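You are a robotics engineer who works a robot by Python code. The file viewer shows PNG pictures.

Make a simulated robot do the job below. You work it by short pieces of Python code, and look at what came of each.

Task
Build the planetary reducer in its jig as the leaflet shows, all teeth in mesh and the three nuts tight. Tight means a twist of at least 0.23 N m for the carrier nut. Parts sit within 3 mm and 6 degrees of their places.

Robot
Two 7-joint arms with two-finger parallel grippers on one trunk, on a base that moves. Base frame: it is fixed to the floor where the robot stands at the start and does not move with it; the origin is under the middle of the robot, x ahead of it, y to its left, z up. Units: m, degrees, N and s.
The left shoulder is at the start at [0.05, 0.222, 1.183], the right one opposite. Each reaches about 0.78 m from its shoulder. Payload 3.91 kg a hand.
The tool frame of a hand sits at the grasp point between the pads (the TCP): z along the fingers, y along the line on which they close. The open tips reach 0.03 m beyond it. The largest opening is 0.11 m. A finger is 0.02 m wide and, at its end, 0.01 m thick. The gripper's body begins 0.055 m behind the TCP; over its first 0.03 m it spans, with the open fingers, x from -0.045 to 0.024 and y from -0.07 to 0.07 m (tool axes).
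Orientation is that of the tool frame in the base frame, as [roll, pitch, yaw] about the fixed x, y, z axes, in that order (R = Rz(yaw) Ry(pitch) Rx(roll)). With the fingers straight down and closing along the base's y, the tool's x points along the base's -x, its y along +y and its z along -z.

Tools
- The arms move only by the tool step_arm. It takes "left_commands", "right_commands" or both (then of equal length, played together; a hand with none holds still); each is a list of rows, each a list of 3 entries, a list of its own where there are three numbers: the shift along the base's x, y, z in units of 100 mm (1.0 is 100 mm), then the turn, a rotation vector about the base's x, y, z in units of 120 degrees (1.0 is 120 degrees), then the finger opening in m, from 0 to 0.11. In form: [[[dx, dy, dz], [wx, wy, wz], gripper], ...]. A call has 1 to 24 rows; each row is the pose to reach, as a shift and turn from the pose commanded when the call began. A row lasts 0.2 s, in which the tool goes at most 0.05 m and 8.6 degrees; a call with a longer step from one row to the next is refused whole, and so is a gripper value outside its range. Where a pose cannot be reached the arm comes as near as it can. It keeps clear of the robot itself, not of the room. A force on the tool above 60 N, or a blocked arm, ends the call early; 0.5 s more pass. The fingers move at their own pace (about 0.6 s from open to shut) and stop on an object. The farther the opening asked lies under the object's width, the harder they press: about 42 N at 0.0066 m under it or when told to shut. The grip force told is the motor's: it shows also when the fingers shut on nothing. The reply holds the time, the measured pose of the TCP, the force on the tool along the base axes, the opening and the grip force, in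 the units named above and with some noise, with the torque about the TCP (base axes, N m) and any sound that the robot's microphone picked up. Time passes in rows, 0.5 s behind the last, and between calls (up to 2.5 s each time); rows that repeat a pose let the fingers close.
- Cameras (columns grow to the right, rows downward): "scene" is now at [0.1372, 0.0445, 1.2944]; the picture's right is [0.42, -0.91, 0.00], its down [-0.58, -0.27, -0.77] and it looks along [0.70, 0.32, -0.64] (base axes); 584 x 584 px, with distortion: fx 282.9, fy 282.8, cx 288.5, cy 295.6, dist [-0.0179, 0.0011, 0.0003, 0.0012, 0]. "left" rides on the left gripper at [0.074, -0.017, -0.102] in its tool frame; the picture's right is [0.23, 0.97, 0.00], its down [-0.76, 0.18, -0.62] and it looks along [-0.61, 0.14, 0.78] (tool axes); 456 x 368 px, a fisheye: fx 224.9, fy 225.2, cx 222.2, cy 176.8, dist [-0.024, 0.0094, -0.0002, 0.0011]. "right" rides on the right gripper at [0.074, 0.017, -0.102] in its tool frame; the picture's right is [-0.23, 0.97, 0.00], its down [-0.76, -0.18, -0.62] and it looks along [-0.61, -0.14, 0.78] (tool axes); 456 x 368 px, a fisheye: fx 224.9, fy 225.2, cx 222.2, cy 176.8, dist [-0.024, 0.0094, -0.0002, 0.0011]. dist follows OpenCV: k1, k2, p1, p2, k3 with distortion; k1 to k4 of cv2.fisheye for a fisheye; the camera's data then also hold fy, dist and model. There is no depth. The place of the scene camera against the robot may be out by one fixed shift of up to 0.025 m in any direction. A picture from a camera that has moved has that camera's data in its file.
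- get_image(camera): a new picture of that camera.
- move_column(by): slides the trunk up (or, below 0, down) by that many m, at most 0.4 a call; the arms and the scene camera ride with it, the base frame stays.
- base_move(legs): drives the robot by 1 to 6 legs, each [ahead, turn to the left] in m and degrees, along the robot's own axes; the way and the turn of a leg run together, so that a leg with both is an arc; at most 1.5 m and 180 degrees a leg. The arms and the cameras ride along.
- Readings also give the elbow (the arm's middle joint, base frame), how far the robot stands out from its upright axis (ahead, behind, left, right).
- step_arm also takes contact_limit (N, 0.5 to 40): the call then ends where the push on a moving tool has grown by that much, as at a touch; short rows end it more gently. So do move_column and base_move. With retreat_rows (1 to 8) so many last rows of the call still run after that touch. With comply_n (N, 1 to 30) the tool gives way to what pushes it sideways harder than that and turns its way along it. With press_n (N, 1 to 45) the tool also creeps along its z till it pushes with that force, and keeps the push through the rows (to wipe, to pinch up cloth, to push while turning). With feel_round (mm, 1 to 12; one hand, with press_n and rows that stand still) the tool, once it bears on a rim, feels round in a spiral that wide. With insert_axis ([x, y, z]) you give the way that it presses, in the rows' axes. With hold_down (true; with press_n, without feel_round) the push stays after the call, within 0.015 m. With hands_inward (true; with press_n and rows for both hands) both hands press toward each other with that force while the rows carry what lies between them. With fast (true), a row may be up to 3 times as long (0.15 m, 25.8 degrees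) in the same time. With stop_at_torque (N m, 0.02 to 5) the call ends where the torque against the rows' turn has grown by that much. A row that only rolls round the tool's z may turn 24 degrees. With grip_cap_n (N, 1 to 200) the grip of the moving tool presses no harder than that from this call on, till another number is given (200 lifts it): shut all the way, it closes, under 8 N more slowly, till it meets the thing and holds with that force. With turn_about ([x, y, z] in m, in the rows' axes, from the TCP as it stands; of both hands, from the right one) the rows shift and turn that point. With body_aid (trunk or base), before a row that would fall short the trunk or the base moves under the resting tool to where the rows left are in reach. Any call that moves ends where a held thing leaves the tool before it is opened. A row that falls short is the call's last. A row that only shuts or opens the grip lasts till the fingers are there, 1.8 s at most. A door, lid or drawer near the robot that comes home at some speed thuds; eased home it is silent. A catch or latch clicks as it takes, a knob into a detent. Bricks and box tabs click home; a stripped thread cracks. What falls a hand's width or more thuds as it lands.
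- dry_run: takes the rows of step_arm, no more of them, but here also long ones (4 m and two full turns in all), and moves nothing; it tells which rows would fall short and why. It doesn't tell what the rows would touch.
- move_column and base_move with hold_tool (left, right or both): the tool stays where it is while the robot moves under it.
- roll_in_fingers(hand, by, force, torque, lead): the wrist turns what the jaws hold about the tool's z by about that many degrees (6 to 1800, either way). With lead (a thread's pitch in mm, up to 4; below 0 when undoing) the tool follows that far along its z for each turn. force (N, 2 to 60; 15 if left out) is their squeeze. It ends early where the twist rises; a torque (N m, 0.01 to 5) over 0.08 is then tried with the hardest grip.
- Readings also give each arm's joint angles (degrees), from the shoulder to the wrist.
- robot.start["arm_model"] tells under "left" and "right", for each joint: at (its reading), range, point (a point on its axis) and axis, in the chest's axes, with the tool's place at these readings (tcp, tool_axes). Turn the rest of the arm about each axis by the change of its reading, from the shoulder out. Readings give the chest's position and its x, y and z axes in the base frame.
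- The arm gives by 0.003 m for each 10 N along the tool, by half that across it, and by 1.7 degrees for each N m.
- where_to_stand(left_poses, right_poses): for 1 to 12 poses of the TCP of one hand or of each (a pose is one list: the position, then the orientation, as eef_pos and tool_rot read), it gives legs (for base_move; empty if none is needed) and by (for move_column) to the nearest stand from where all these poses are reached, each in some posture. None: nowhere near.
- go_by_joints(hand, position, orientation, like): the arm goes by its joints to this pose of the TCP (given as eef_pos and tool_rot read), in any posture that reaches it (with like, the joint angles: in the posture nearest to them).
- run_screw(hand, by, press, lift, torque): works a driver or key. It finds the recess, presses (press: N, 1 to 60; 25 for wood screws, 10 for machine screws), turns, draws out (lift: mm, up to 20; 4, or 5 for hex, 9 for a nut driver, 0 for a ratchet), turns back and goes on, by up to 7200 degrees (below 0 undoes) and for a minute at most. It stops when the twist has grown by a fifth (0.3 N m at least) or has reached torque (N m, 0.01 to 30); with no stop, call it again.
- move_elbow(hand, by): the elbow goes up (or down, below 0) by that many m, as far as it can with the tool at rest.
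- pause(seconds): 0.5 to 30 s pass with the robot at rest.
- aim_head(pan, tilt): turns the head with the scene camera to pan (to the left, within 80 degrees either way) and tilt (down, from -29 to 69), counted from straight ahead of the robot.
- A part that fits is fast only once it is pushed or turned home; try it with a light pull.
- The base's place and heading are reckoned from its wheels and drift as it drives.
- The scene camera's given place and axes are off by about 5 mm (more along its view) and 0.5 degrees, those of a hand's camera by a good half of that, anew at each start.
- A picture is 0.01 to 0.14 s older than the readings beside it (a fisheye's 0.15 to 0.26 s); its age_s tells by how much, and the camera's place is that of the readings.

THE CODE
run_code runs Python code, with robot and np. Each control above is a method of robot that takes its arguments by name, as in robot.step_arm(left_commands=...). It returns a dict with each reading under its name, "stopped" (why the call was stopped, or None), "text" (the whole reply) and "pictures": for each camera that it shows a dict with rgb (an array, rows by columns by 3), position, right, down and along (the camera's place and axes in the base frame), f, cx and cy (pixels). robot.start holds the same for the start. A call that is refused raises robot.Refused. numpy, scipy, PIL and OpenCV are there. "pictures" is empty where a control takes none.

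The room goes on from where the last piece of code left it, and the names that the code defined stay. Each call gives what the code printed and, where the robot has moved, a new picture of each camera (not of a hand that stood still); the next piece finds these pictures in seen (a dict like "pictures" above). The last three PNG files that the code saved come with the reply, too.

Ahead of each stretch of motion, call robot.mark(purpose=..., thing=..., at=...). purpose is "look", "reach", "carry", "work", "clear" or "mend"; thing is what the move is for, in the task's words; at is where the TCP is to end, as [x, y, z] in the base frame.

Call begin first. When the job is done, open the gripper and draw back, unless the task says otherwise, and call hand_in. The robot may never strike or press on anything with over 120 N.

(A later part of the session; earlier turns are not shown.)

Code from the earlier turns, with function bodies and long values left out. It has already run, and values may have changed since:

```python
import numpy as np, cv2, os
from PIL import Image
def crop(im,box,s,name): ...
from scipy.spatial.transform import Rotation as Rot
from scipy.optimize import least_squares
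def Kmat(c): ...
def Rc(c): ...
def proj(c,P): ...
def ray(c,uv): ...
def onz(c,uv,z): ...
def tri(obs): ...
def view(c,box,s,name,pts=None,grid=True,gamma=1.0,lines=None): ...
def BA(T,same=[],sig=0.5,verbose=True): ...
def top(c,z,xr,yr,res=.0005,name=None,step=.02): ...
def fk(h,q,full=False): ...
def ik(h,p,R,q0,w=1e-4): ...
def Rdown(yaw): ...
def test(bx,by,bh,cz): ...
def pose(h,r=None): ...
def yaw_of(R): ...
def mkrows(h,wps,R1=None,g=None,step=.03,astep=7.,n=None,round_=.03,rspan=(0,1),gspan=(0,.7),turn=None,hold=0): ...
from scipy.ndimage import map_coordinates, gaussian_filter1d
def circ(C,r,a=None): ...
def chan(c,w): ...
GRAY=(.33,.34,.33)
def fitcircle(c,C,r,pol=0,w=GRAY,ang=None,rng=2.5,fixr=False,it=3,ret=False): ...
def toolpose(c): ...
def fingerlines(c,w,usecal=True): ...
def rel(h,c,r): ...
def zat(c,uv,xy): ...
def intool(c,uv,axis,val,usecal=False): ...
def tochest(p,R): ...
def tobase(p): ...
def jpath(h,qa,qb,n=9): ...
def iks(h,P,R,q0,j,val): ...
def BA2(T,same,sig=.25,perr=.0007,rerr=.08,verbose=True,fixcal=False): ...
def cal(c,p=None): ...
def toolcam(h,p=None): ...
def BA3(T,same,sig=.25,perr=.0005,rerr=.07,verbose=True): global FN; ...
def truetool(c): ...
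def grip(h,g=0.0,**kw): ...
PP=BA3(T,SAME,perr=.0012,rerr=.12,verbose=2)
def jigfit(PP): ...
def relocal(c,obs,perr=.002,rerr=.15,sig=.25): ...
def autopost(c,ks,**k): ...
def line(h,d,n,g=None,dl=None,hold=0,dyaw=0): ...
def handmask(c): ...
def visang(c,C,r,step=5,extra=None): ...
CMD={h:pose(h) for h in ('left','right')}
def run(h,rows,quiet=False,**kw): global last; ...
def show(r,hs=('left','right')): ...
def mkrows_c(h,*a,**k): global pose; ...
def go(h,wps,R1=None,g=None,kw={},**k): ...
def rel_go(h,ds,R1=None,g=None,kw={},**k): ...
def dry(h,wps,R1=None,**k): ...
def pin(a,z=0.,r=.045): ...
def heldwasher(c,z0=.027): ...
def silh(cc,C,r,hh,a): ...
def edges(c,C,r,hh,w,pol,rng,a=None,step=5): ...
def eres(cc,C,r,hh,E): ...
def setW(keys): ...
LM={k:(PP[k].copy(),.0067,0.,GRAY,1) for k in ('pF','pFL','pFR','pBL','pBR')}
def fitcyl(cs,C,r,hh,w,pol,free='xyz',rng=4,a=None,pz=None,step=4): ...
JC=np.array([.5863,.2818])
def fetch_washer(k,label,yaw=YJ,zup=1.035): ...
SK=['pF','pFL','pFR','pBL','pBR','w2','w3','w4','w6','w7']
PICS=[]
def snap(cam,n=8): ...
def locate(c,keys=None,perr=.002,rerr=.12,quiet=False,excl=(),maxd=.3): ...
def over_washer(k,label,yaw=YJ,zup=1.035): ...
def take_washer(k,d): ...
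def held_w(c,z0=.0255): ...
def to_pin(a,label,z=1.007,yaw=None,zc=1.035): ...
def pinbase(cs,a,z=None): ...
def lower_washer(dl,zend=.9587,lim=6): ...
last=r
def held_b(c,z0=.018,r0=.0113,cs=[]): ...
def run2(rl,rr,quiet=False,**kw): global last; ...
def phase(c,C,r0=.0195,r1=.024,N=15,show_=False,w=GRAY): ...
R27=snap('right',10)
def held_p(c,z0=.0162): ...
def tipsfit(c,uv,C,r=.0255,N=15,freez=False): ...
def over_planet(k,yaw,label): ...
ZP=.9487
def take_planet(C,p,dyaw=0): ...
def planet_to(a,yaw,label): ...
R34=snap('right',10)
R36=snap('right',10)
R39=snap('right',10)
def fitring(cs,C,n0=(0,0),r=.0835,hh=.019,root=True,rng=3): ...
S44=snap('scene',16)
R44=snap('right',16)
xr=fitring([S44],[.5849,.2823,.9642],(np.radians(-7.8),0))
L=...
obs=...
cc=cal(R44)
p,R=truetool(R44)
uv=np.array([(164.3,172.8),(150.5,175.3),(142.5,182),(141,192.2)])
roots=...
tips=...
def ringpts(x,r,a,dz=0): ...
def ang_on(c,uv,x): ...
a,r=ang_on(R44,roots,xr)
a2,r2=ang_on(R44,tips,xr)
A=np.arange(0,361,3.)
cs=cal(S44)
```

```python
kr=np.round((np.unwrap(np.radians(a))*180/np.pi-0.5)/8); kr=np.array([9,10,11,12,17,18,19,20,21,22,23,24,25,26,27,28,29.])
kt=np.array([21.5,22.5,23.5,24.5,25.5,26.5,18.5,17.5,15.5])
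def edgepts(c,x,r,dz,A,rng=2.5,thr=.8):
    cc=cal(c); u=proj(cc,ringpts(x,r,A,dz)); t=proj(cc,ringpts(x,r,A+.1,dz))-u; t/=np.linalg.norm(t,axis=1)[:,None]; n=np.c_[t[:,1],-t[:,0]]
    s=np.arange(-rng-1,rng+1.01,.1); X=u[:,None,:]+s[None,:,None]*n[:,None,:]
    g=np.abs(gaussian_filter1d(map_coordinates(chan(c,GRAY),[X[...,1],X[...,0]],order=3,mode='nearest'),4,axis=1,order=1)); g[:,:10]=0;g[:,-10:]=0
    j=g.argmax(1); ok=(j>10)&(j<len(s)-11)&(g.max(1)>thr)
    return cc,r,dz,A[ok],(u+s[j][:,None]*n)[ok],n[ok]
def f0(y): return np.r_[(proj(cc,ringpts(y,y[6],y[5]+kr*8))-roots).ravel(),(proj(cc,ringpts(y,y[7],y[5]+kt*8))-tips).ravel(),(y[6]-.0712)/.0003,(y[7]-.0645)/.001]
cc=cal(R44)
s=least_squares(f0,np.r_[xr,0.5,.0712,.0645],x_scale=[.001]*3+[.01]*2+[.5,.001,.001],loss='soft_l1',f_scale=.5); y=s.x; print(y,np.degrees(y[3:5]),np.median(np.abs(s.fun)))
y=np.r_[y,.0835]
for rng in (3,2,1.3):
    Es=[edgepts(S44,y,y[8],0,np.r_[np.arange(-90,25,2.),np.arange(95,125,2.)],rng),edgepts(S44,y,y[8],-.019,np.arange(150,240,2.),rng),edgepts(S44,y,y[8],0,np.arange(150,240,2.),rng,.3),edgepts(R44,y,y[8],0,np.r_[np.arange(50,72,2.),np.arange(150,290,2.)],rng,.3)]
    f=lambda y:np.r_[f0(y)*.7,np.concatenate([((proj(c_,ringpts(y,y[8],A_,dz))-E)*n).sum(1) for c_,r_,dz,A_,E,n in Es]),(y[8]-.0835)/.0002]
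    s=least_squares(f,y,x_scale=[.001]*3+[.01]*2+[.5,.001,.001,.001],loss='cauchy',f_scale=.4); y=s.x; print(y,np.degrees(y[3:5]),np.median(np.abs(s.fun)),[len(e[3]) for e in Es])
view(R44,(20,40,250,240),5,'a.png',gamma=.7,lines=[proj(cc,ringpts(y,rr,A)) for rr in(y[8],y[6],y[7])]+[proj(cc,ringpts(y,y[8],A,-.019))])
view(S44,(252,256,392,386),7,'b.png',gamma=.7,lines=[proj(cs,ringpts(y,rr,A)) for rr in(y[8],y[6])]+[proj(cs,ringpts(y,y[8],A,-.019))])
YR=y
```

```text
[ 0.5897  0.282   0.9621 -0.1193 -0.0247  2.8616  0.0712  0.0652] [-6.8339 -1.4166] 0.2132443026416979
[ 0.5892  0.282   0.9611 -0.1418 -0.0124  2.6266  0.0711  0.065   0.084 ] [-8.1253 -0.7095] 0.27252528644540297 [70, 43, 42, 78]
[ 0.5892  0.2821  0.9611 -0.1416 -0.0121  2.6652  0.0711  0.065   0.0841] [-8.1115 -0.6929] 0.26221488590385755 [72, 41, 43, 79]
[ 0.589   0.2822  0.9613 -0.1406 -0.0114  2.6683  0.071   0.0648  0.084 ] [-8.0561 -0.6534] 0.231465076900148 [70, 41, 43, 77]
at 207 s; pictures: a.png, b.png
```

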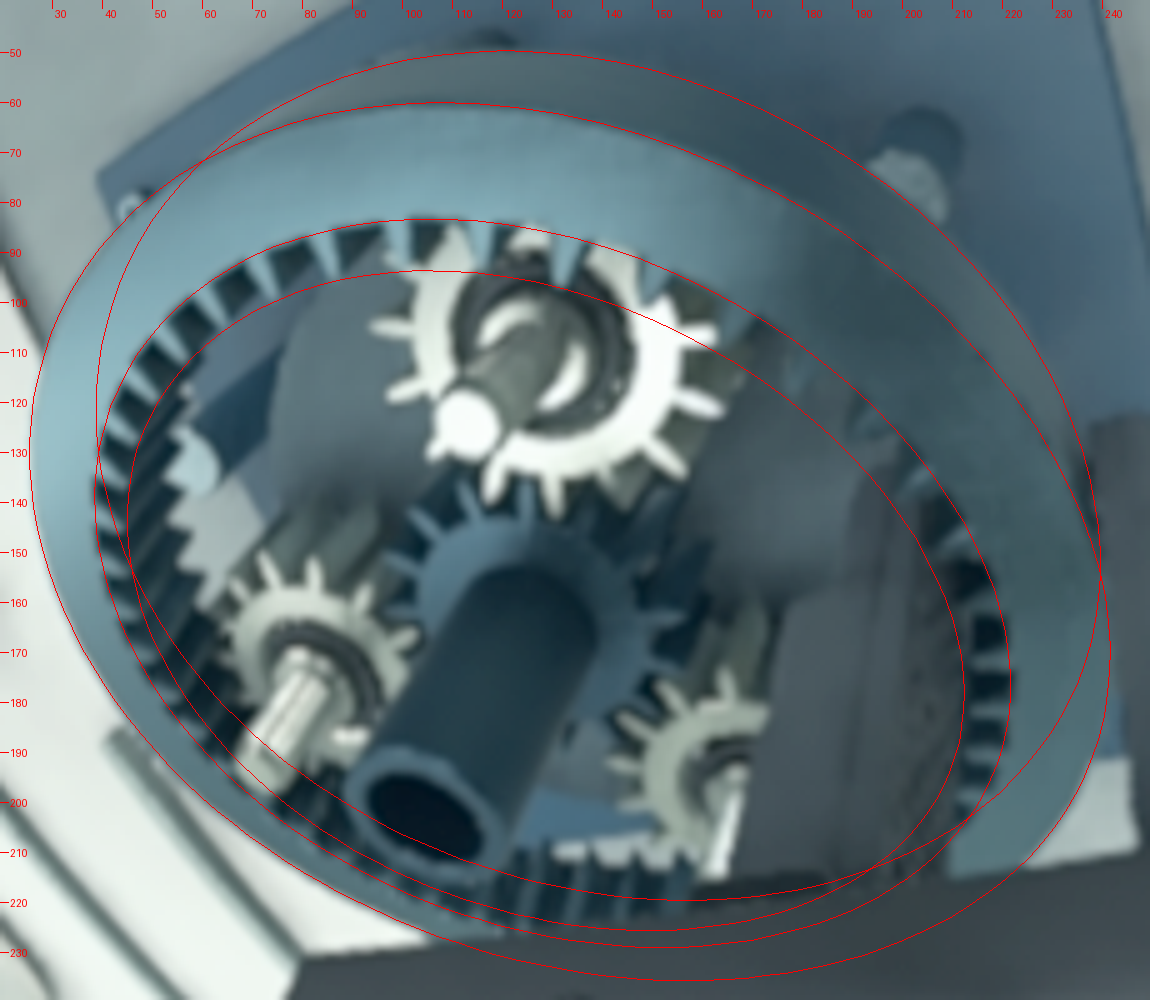

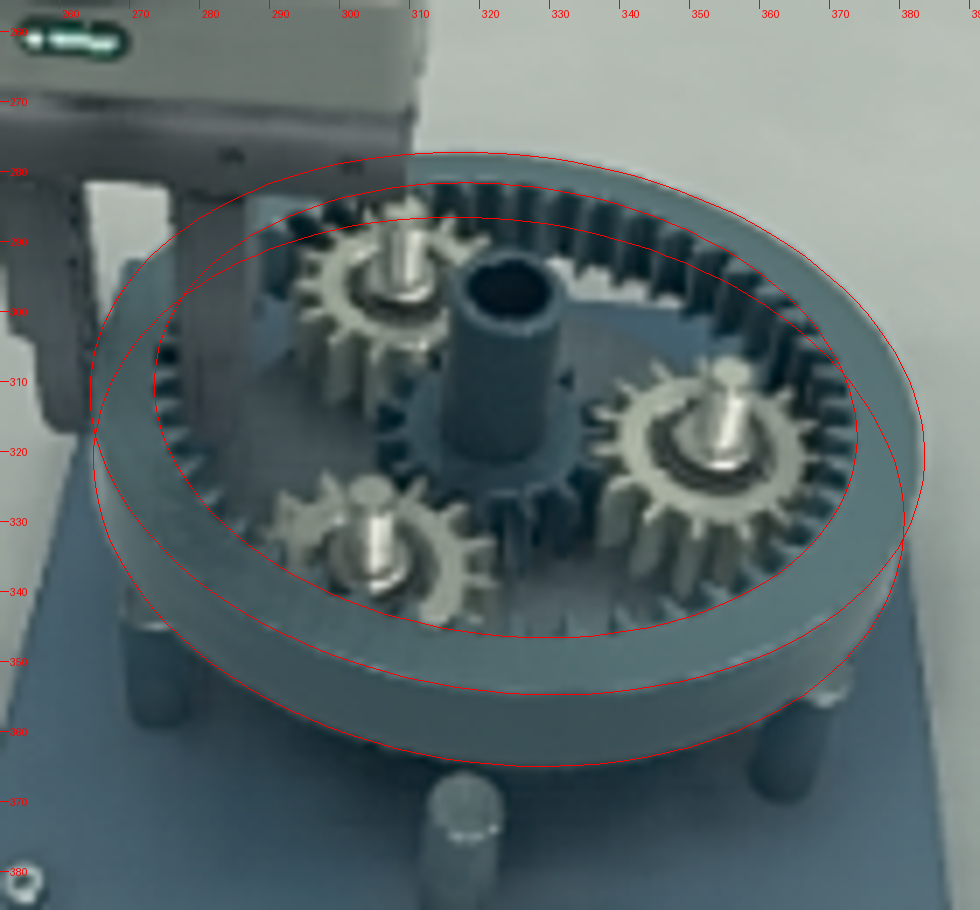

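```python
def ring_rows(y,ptrue,path,g=0.0):
    n0=Rot.from_rotvec([y[4],-y[3],0]).apply([0,0,1]); B0=y[:3]-.019*n0
    ax=np.cross(n0,[0,0,1]); ax=ax/np.linalg.norm(ax)*np.arcsin(np.linalg.norm(ax)); rows=[]; prev=(B0,0,0)
    for (B,f,dy,n) in path:
        for k in range(1,n+1):
            u=k/n; Bk=prev[0]+(np.array(B)-prev[0])*u; fk=prev[1]+(f-prev[1])*u; yk=prev[2]+(dy-prev[2])*u
            Rd=Rot.from_rotvec([0,0,np.radians(yk)])*Rot.from_rotvec(ax*fk)
            d=Bk+Rd.apply(ptrue-B0)-ptrue; rows.append([(d*10).tolist(),(np.degrees(Rd.as_rotvec())/120).tolist(),g])
        prev=(np.array(B),f,dy)
    return rows
pt,_=truetool(R44)
rows=ring_rows(YR,pt,[((.5849,.2826,.9462),.5,.5,3),((.5851,.2824,.9385),1,.5,6)])
for r_ in rows: print(np.round(np.array(r_[0])*100,1),np.round(np.array(r_[1])*120,2))
print(robot.dry_run(right_commands=rows)['text'])
robot.mark(purpose="mend",thing="ring gear",at=[.578,.356,.969])
r=run('right',rows+[rows[-1]],contact_limit=7)
S45=snap('scene',12); R45=snap('right',12)
view(S45,(252,256,392,386),7,'b.png',gamma=.7); view(R45,(20,40,250,240),5,'a.png',gamma=.7)
```

```text
[-1.4  0.1  1.2] [ 0.11 -1.34  0.17]
[-2.9  0.3  2.4] [ 0.23 -2.68  0.33]
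[-4.3  0.4  3.6] [ 0.34 -4.03  0.5 ]
[-4.7  0.3  2.3] [ 0.4 -4.7  0.5]
[-5.   0.2  1. ] [ 0.46 -5.37  0.5 ]
[-5.3  0.2 -0.4] [ 0.52 -6.04  0.5 ]
[-5.7  0.1 -1.7] [ 0.57 -6.71  0.5 ]
[-6.  0. -3.] [ 0.63 -7.38  0.5 ]
[-6.4 -0.  -4.4] [ 0.69 -8.05  0.5 ]
every row is in reach
t 209.9 stopped: None
  right [0.5732, 0.358, 0.9685] [-179.2, 8.0, -173.9] F [0.1, -0.7, -9.9] T [0.81, 0.09, 0.02] w 0.0192 g 42.0 q [89, 2, -95, 89, -99, 85, -93]
   meas-cmd [ 0.1  1.5 -1.2]
at 210 s; pictures: scene, right, b.png, a.png
```

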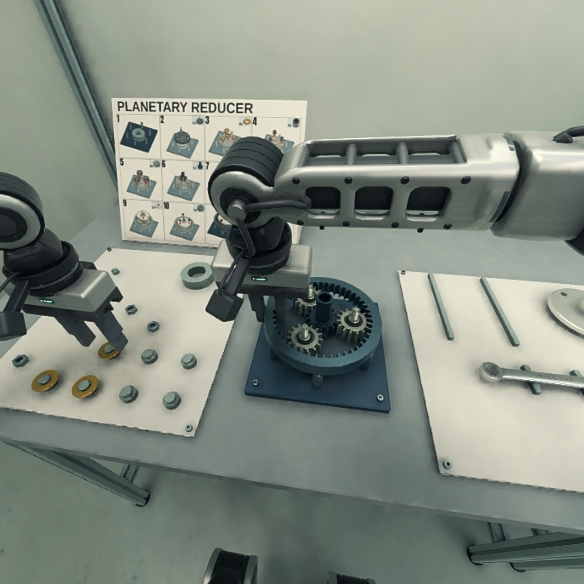

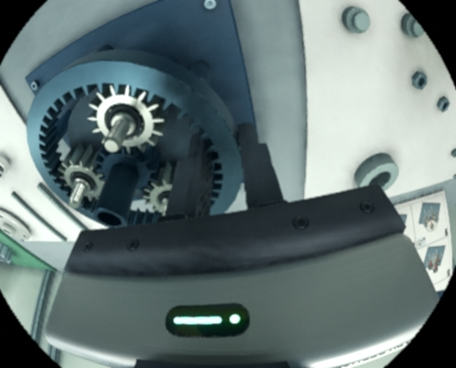

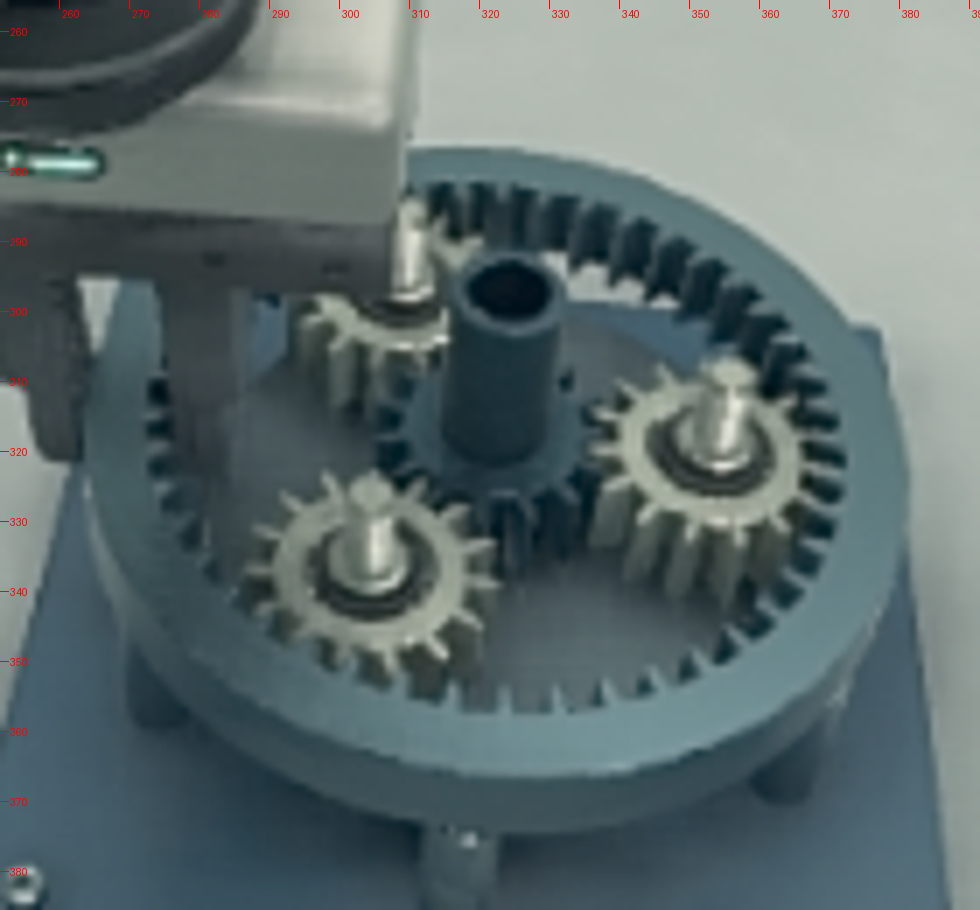

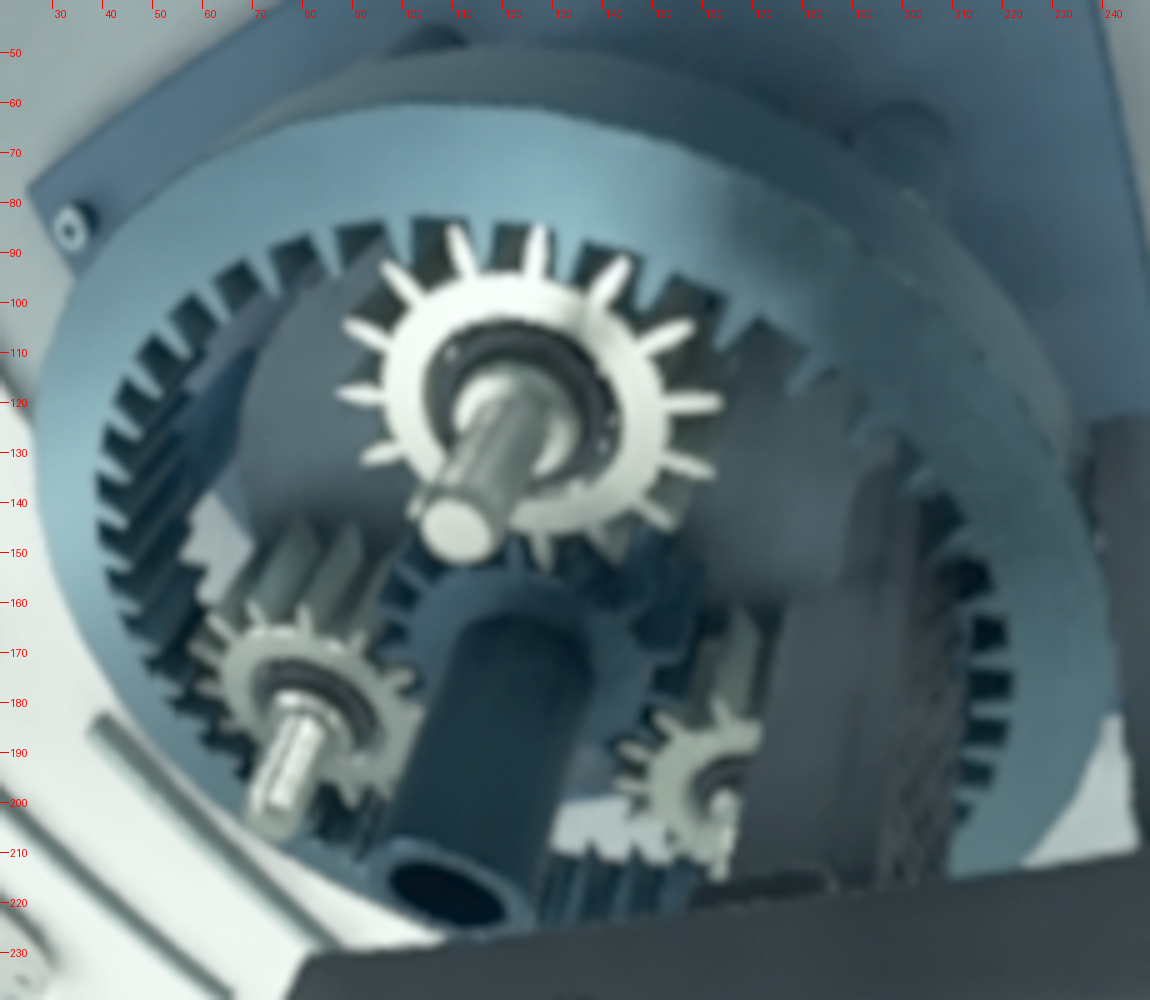

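```python
robot.mark(purpose="carry",thing="ring gear",at=[.574,.357,.959])
rows=line('right',[0,0,-.0115],6,dl=[.0007,-.0007,0],hold=1)
r=run('right',rows,contact_limit=16)
S46=snap('scene',12); R46=snap('right',12)
view(S46,(252,256,392,386),7,'b.png',gamma=.7); view(R46,(20,40,250,240),5,'a.png',gamma=.7)
```

```text
t 211.6 stopped: None
  right [0.5732, 0.3557, 0.9614] [-178.6, 8.1, -173.7] F [2.3, -1.2, 2.5] T [0.36, 0.06, 0.01] w 0.0192 g 42.2 q [89, 2, -96, 89, -99, 85, -93]
   meas-cmd [-0.6 -0.1  3.2]
at 212 s; pictures: scene, right, b.png, a.png
```

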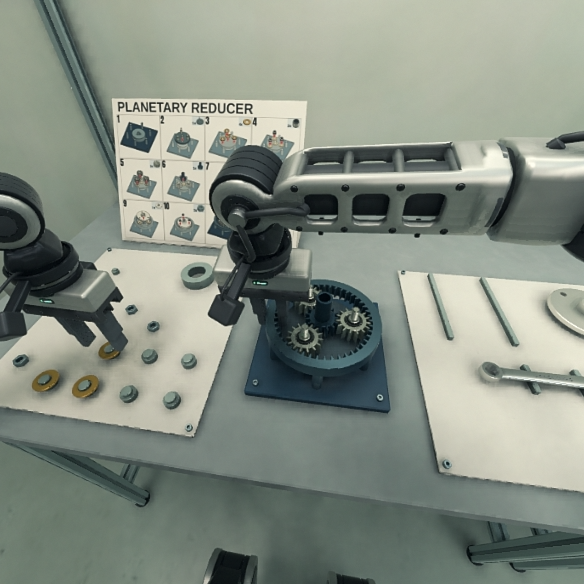

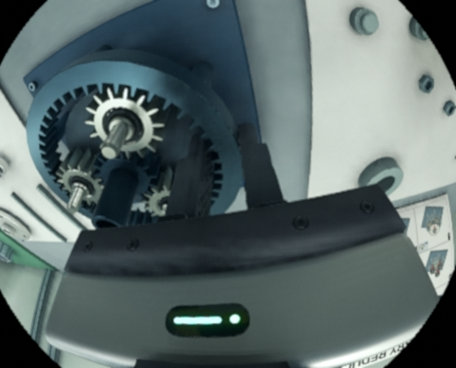

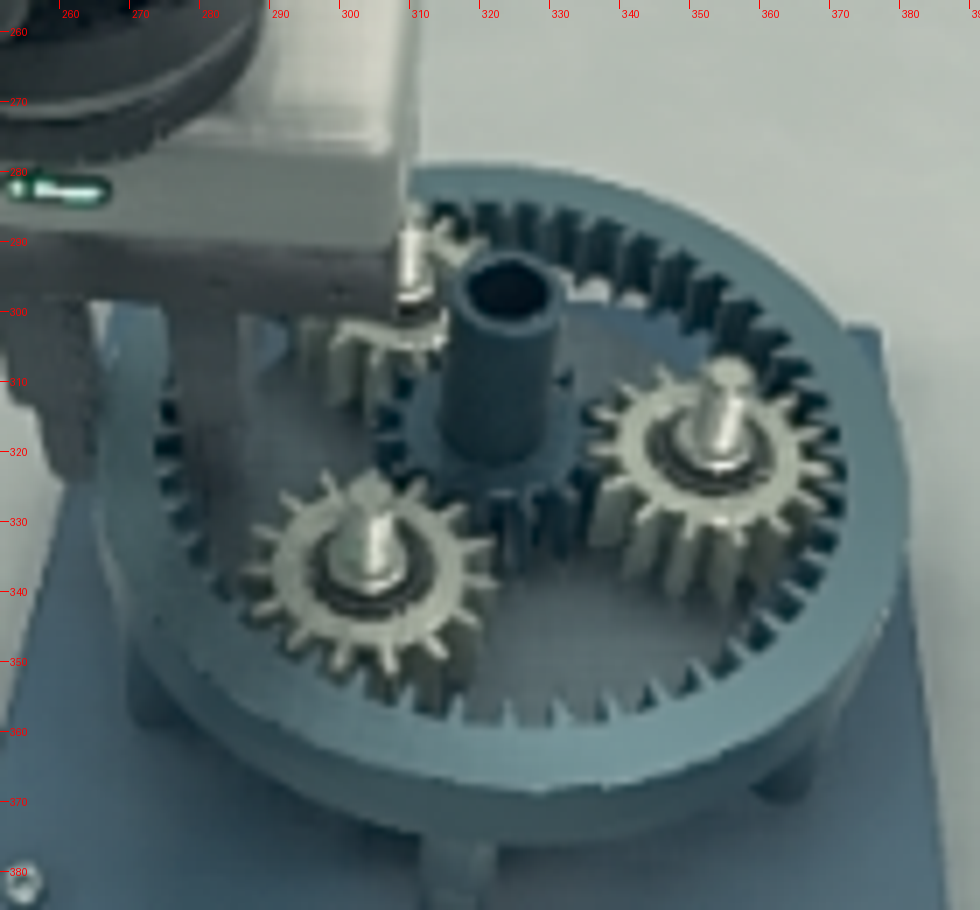

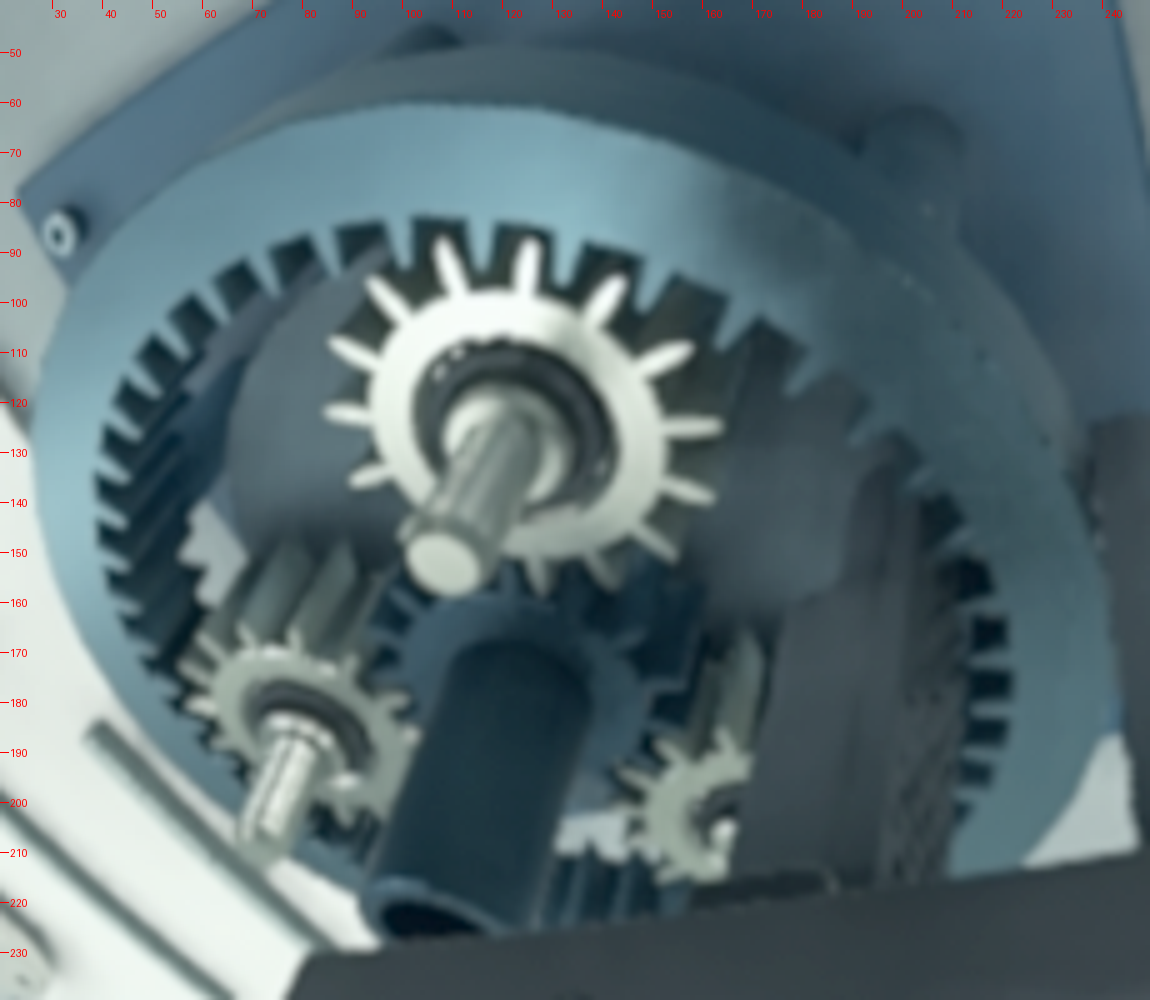

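```python
import re
names=[k for k in globals() if re.fullmatch(r'R\d+',k) and isinstance(globals()[k],dict)]
for k in sorted(names,key=lambda s:int(s[1:])):
    c=globals()[k]
    try: u=proj(cal(c),[[.73,-.15,.9]])[0]; print(k,np.round(c['position'],3),np.round(u),np.round(np.linalg.norm(c['position']-[.73,-.15,.9]),2))
    except Exception as e: print(k,e)
ims=[top(globals()[k],.897,(.58,.86),(-.28,.0),.0006) for k in ('R36','R39','R27')]
ims.append(top(S46,.897,(.58,.86),(-.28,.0),.0006))
Image.fromarray(np.vstack([np.hstack(ims[:2]),np.hstack(ims[2:])])).save('a.png')
```

```text
R0 'read'
R1 [0.424 0.355 1.261] [ 61. 198.] 0.69
R2 [0.405 0.01  1.203] [165. 215.] 0.47
R7 [0.405 0.009 1.201] [165. 215.] 0.47
R24 [0.456 0.097 1.047] [ 95. 264.] 0.4
R25 [0.469 0.313 1.112] [ 34. 226.] 0.57
R26 [ 0.422 -0.044  1.047] [180. 277.] 0.36
R27 [0.516 0.248 1.114] [ 38. 211.] 0.5
R34 [0.444 0.034 1.093] [136. 246.] 0.39
R35 [0.446 0.034 1.05 ] [128. 268.] 0.37
R36 [0.511 0.299 1.129] [ 45. 220.] 0.55
R37 [0.512 0.301 1.116] [ 43. 224.] 0.55
R38 [0.513 0.302 1.096] [ 39. 233.] 0.54
R39 [0.641 0.117 1.064] [ 23. 167.] 0.33
R40 [0.64  0.121 1.028] [  8. 188.] 0.31
R41 [0.64  0.122 1.05 ] [ 16. 177.] 0.32
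R42 [0.505 0.366 1.09 ] [ 11. 226.] 0.59
R43 [0.506 0.369 1.074] [  8. 226.] 0.59
R44 [0.506 0.369 1.074] [  8. 226.] 0.59
R45 [0.484 0.368 1.058] [  8. 222.] 0.59
R46 [0.484 0.366 1.05 ] [  7. 222.] 0.59
at 212 s; pictures: a.png
```

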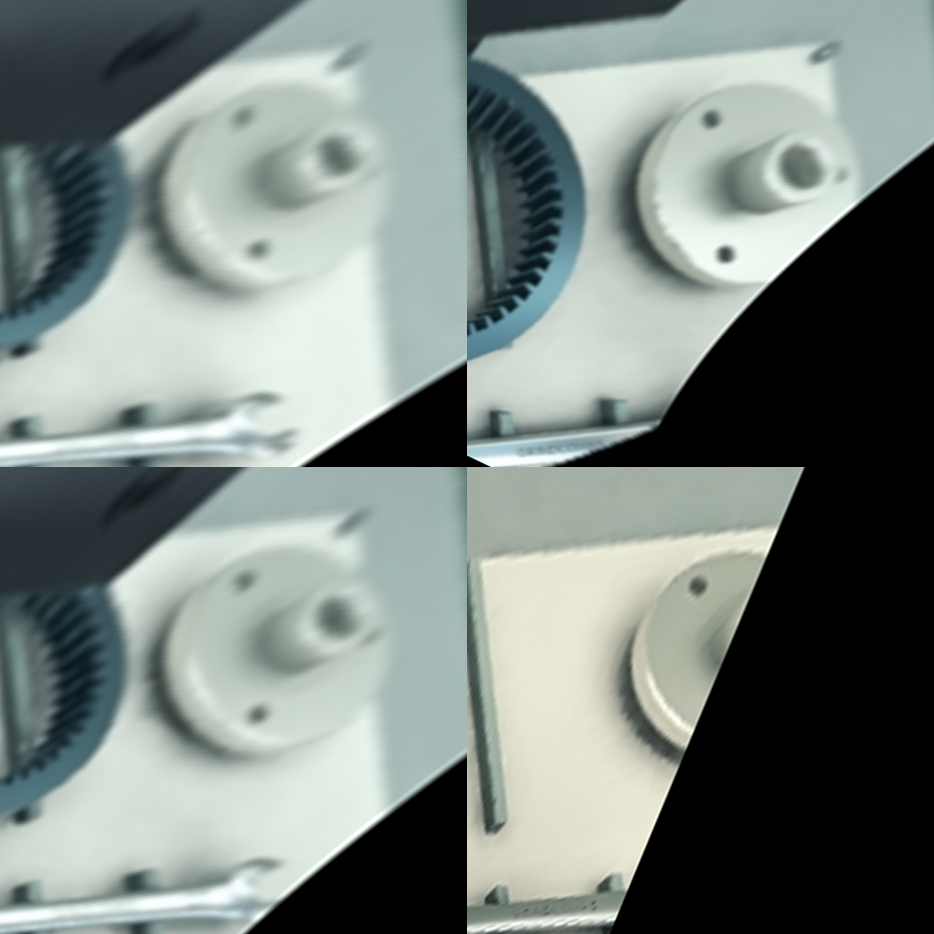

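```python
def tp(c,col,row): return (cal(c),proj(cal(c),[[.86-row*.0006,-col*.0006,.897]])[0])
for nm,o in dict(A=[tp(R36,243,118),tp(R39,244,119),tp(R27,245,114),tp(S46,231,118)],B=[tp(R36,259,249),tp(R39,258,254),tp(R27,258,246)],hub=[tp(R36,338,159),tp(R39,334,166),tp(R27,336,149)]).items():
    try: print(nm,tri(o))
    except Exception as e: print(nm,e)
for z in (.9,.905,.91):
    H=np.array([onz(cal(R39),[tp(R39,*q)[1]],z)[0] for q in((244,119),(258,254),(375,175))]); m=H.mean(0); print(z,m,np.linalg.norm(H-m,axis=1),np.degrees(np.arctan2(H[:,1]-m[1],H[:,0]-m[0])))
view(R39,(0,110,90,230),8,'a.png',gamma=1.3)
view(R34,(90,200,190,280),8,'b.png',gamma=1.3)
view(S46,(520,270,584,360),8,'c.png',gamma=1.3)
```

```text
A (array([ 0.78  , -0.1309,  0.9055]), [array([-0.1,  0.3]), array([ 0.6, -0.8]), array([-0. , -0.3]), array([ 0.6, -0.6])])
B (array([ 0.7044, -0.14  ,  0.9054]), [array([0. , 0.3]), array([ 0.6, -0.2]), array([-0.3, -0.2])])
hub (array([ 0.7456, -0.1609,  0.9173]), [array([0.4, 0.8]), array([ 0.4, -0.6]), array([-0.7, -0.6])])
0.9 [ 0.7485 -0.1703  0.9   ] [0.0471 0.0467 0.0489] [ 37.2044 154.2981 -84.7014]
0.905 [ 0.7454 -0.1618  0.905 ] [0.0457 0.0453 0.0475] [ 37.2044 154.2981 -84.7014]
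0.91 [ 0.7422 -0.1533  0.91  ] [0.0443 0.0438 0.046 ] [ 37.2044 154.2981 -84.7014]
at 212 s; pictures: a.png, b.png, c.png
```

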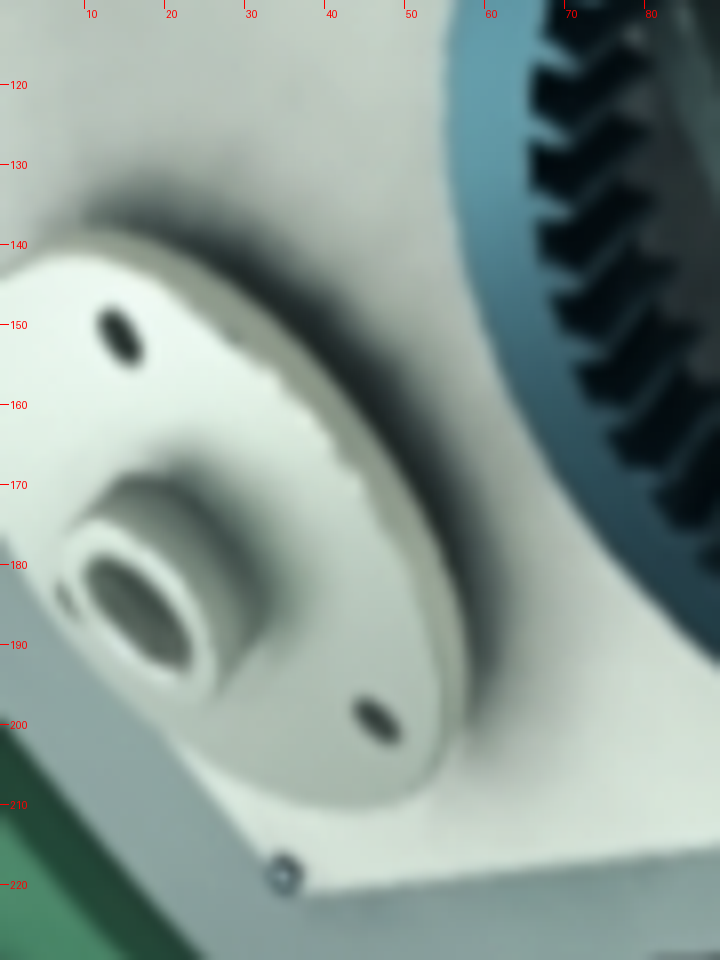

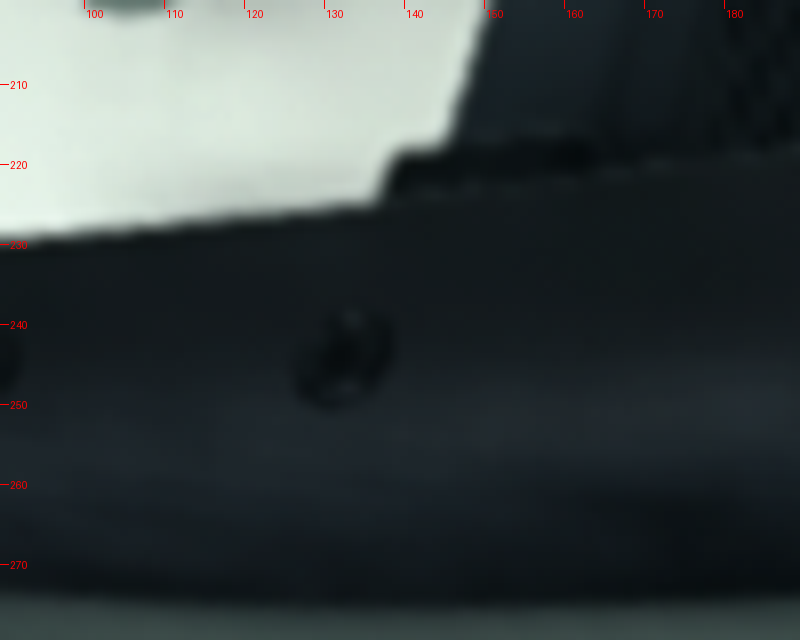

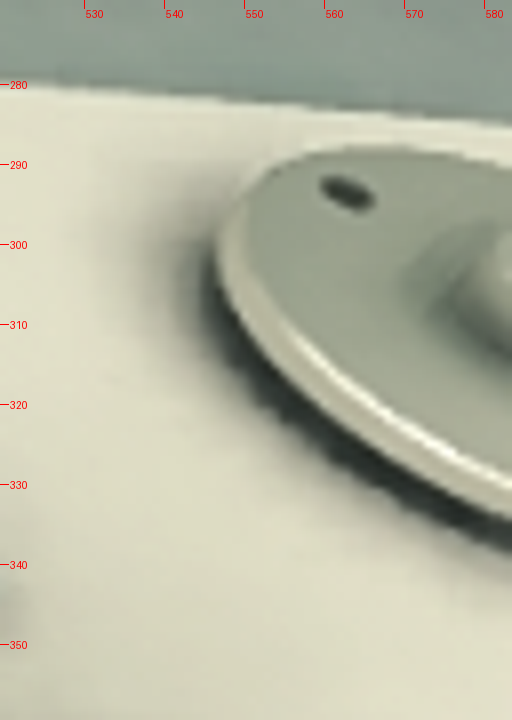

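```python
CV=np.array([.7455,-.160,.9055])
p0=CMD['right'][0]
for yaw in (-24,-10,6):
    wps=[[p0[0],p0[1],1.06],[CV[0],CV[1],1.05],[CV[0],CV[1],.9365]]
    print(yaw,dry('right',wps,Rdown(yaw),step=.04,round_=.03,rspan=(.15,.9)))
print(last['text'])
```

```text
-24 every row is in reach
-10 every row is in reach
6 right hand would fall short: row 19, 20, 21, 22, 23, 24 (row 19: joint 7 at its end (1 is at the shoulder); short by 0.031 m and 0.0 degrees; another posture of the arm reaches the last pose; with body_aid the robot looks for a place from which the rows are in reach)
clock: 211.6
left_eef_pos: [0.4878, 0.5958, 0.943]
left_tool_rot: [-179.9, -0.1, -175.0]
left_ft_force: [0.4, -0.1, 0.0]
left_wrist_torque: [0.01, 0.03, 0.03]
left_width: 0.0443
left_gripper_force: 0.0
left_joint angles: [71.1, 76.3, -80.3, 122.5, 81.7, -85.1, 45.7]
left_elbow: [0.2568, 0.7678, 1.1654]
right_eef_pos: [0.5732, 0.3557, 0.9614]
right_tool_rot: [-178.6, 8.1, -173.7]
right_ft_force: [2.3, -1.2, 2.5]
right_wrist_torque: [0.36, 0.06, 0.01]
right_width: 0.0192
right_gripper_force: 42.2
right_joint angles: [88.8, 2.2, -95.6, 88.9, -99.3, 85.3, -93.2]
right_elbow: [0.5364, 0.0686, 1.1783]
right joints allow a turn about the tool's z of: [280.0, -80.0]
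trunk travel left (down, up): [-0.429, 0.054]
robot x, y, heading: [0.172, 0.249, 5.4]
stands out: [0.448, 0.293, 0.571, 0.293]
chest position: [0.1713, 0.2513, 1.1864]
chest axes: [[0.9955, 0.0948, -0.0001], [-0.0948, 0.9955, 0.0003], [0.0002, -0.0002, 1.0]]
head pan, tilt: [8.1, 45.0]
at 212 s; pictures: scene
```

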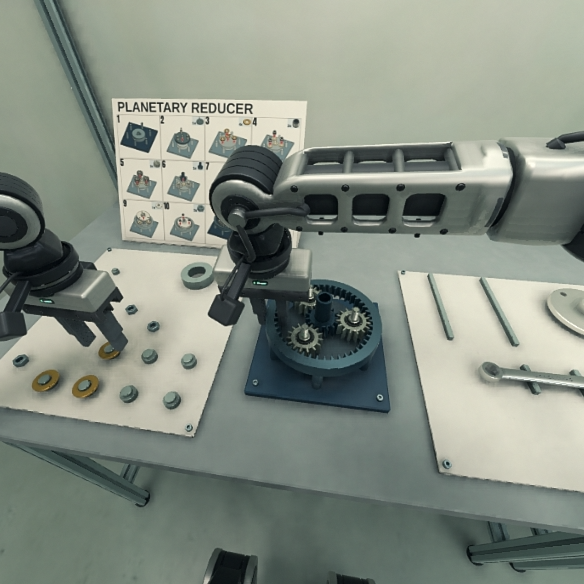

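```python
robot.mark(purpose="clear",thing="ring gear",at=[.574,.357,1.06])
grip('right',.033)
p0=CMD['right'][0]
robot.mark(purpose="reach",thing="cover plate",at=[CV[0],CV[1],.9365])
go('right',[[p0[0]-.002,p0[1],1.065],[CV[0],CV[1],1.05],[CV[0],CV[1],.975]],Rdown(-24),g=.056,gspan=(.4,1),step=.04,round_=.03,rspan=(.2,.9),hold=1)
S47=snap('scene',16); R47=snap('right',12)
locate(S47,SK,perr=.0007,rerr=.05)
cs=cal(S47); y0=np.r_[JC[0],JC[1],.948,0,0]
view(S47,(252,256,392,386),7,'b.png',gamma=.7,lines=[proj(cs,ringpts(y0,rr,A)) for rr in(.084,.071)]+[proj(cs,ringpts(y0,.084,A,-.019))]); view(R47,(80,0,380,240),4,'a.png',gamma=1.2)
```

```text
t 213.3 stopped: None
  right [0.5733, 0.3566, 0.9587] [-179.0, 8.1, -173.9] F [-0.3, -0.1, 0.1] T [-0.04, 0.01, -0.02] w 0.0335 g 0.1 q [89, 2, -96, 89, -99, 85, -93]
   meas-cmd [-0.5  0.8  0.5]
t 218.2 stopped: None
  right [0.7441, -0.1596, 0.9737] [179.8, 0.2, 155.9] F [0.1, 0.9, -0.1] T [-0.01, -0.01, 0.0] w 0.0564 g 0.1 q [86, 53, -88, 54, -91, 88, -149]
   meas-cmd [-1.4  0.4 -1.3]
located scene {'w3': 0.1, 'w4': 0.1, 'w7': 0.12} [ 0.1 -0.1  0.3] [ 0.01 -0.    0.  ] [0.   0.04]
at 218 s; pictures: scene, right, b.png, a.png
```

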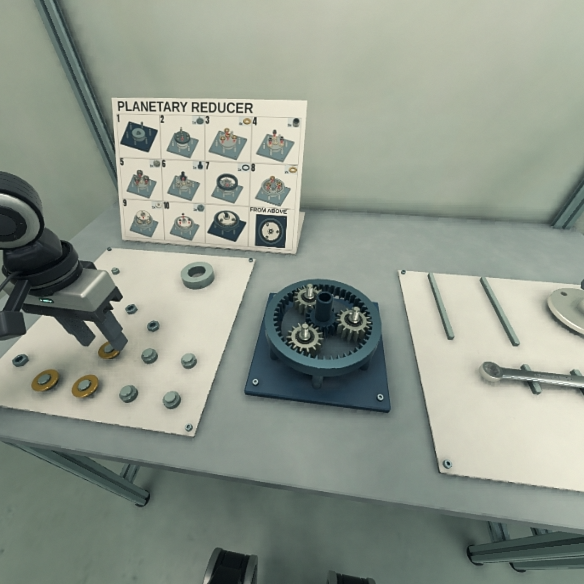

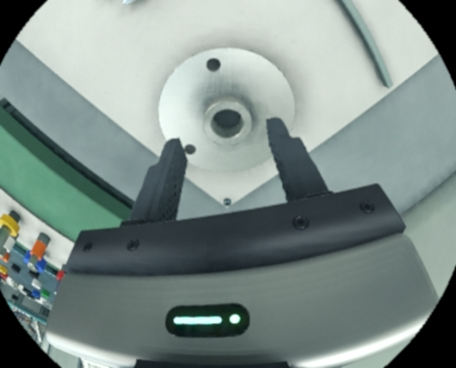

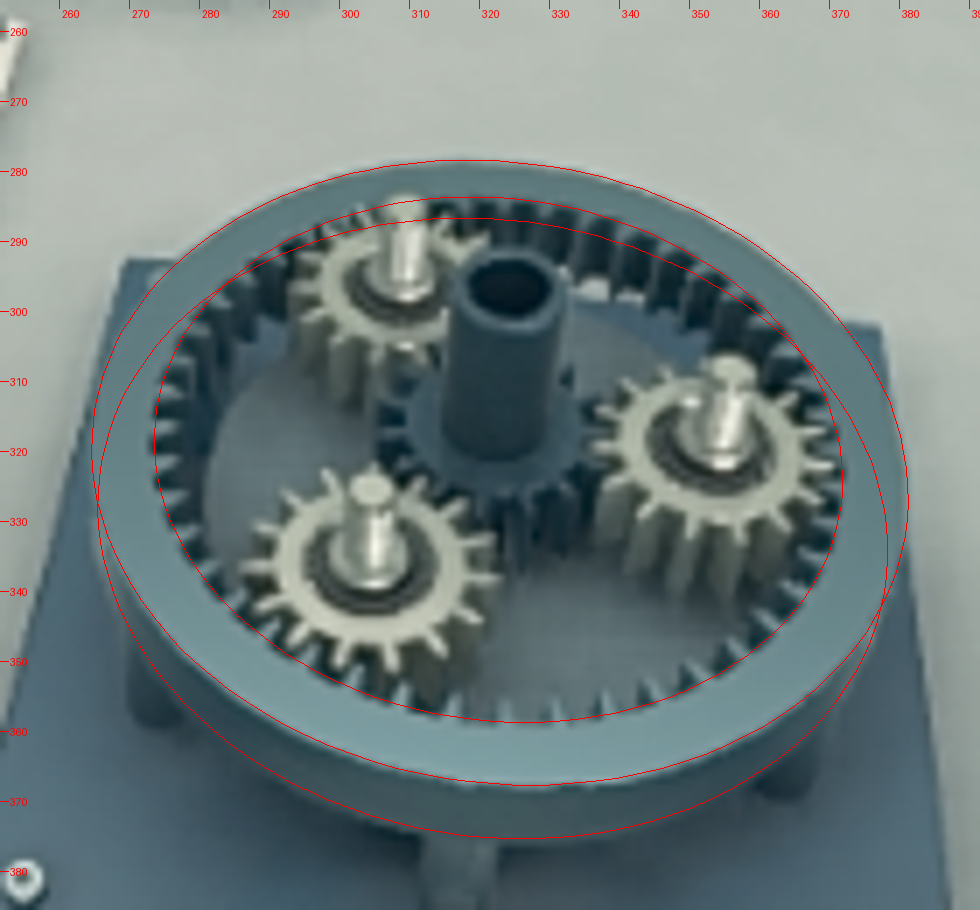

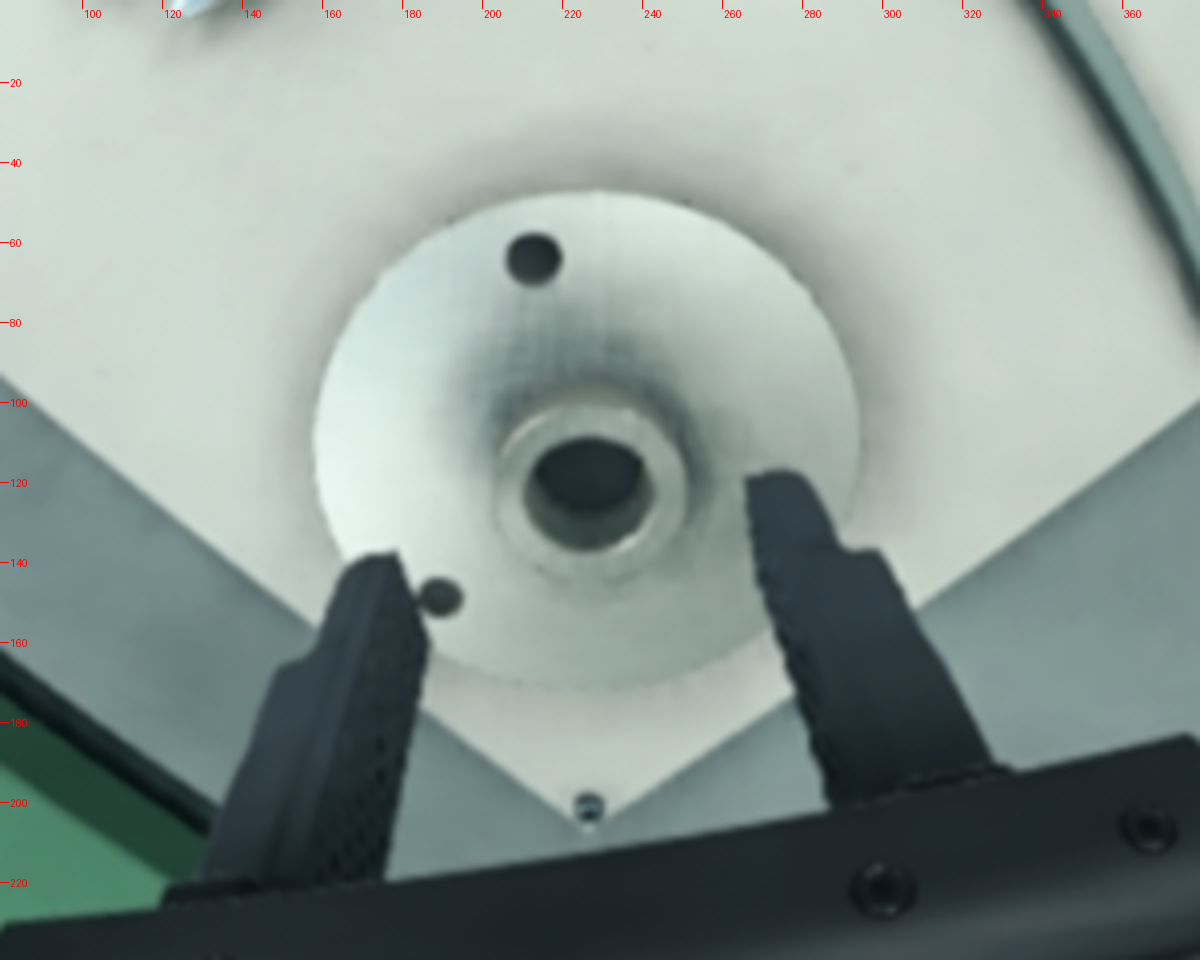

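```python
for k in ('pF','pFL','pFR','pBL','pBR','c0'): LM.pop(k,None)
L50=snap('left',12); p,R=locate(L50)
x,res,n=fitcyl([L50],*LM['w7'],free='xy'); d=x[:3]+[0,0,.0258]-p; print('to go',d*1000,res,n, CMD['left'][0],pose('left')[0])
view(L50,(0,0,456,240),3,'a.png',lines=[proj(cal(L50),circ(v[0],v[1])) for v in LM.values()])
x,res,n=fitcyl([S47],[JC[0],JC[1],.948],.084,.019,GRAY,0,free='xy') if False else (None,None,None)
print([ (i,c['name'],np.round(c['position'],3).tolist()) for i,c in enumerate(PICS) if c['name']=='left' and np.linalg.norm(c['position'][:2]-JC[:2])<.15])
```

```text
located left {'w3': 0.4, 'w4': 0.2, 'w7': 0.2} [ 0.8  0.1 -0.7] [-0.05 -0.01  0.08] [0.   0.26]
 true tool [0.4881 0.5956 0.9423] [-179.95   -0.06 -175.07]
to go [  0.5839   1.2179 -19.0587] 0.2 90 [0.4877 0.5973 0.945 ] [0.4872 0.5955 0.9429]
[(0, 'left', [0.473, 0.277, 1.062]), (2, 'left', [0.552, 0.285, 1.112]), (4, 'left', [0.55, 0.286, 1.06]), (7, 'left', [0.519, 0.213, 1.113]), (9, 'left', [0.52, 0.212, 1.064]), (17, 'left', [0.551, 0.284, 1.116]), (19, 'left', [0.552, 0.285, 1.067]), (32, 'left', [0.526, 0.276, 1.116]), (34, 'left', [0.526, 0.277, 1.088]), (35, 'left', [0.526, 0.275, 1.067]), (38, 'left', [0.55, 0.289, 1.112]), (40, 'left', [0.552, 0.287, 1.067]), (43, 'left', [0.475, 0.281, 1.112]), (45, 'left', [0.474, 0.278, 1.065])]
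at 218 s; pictures: a.png
```

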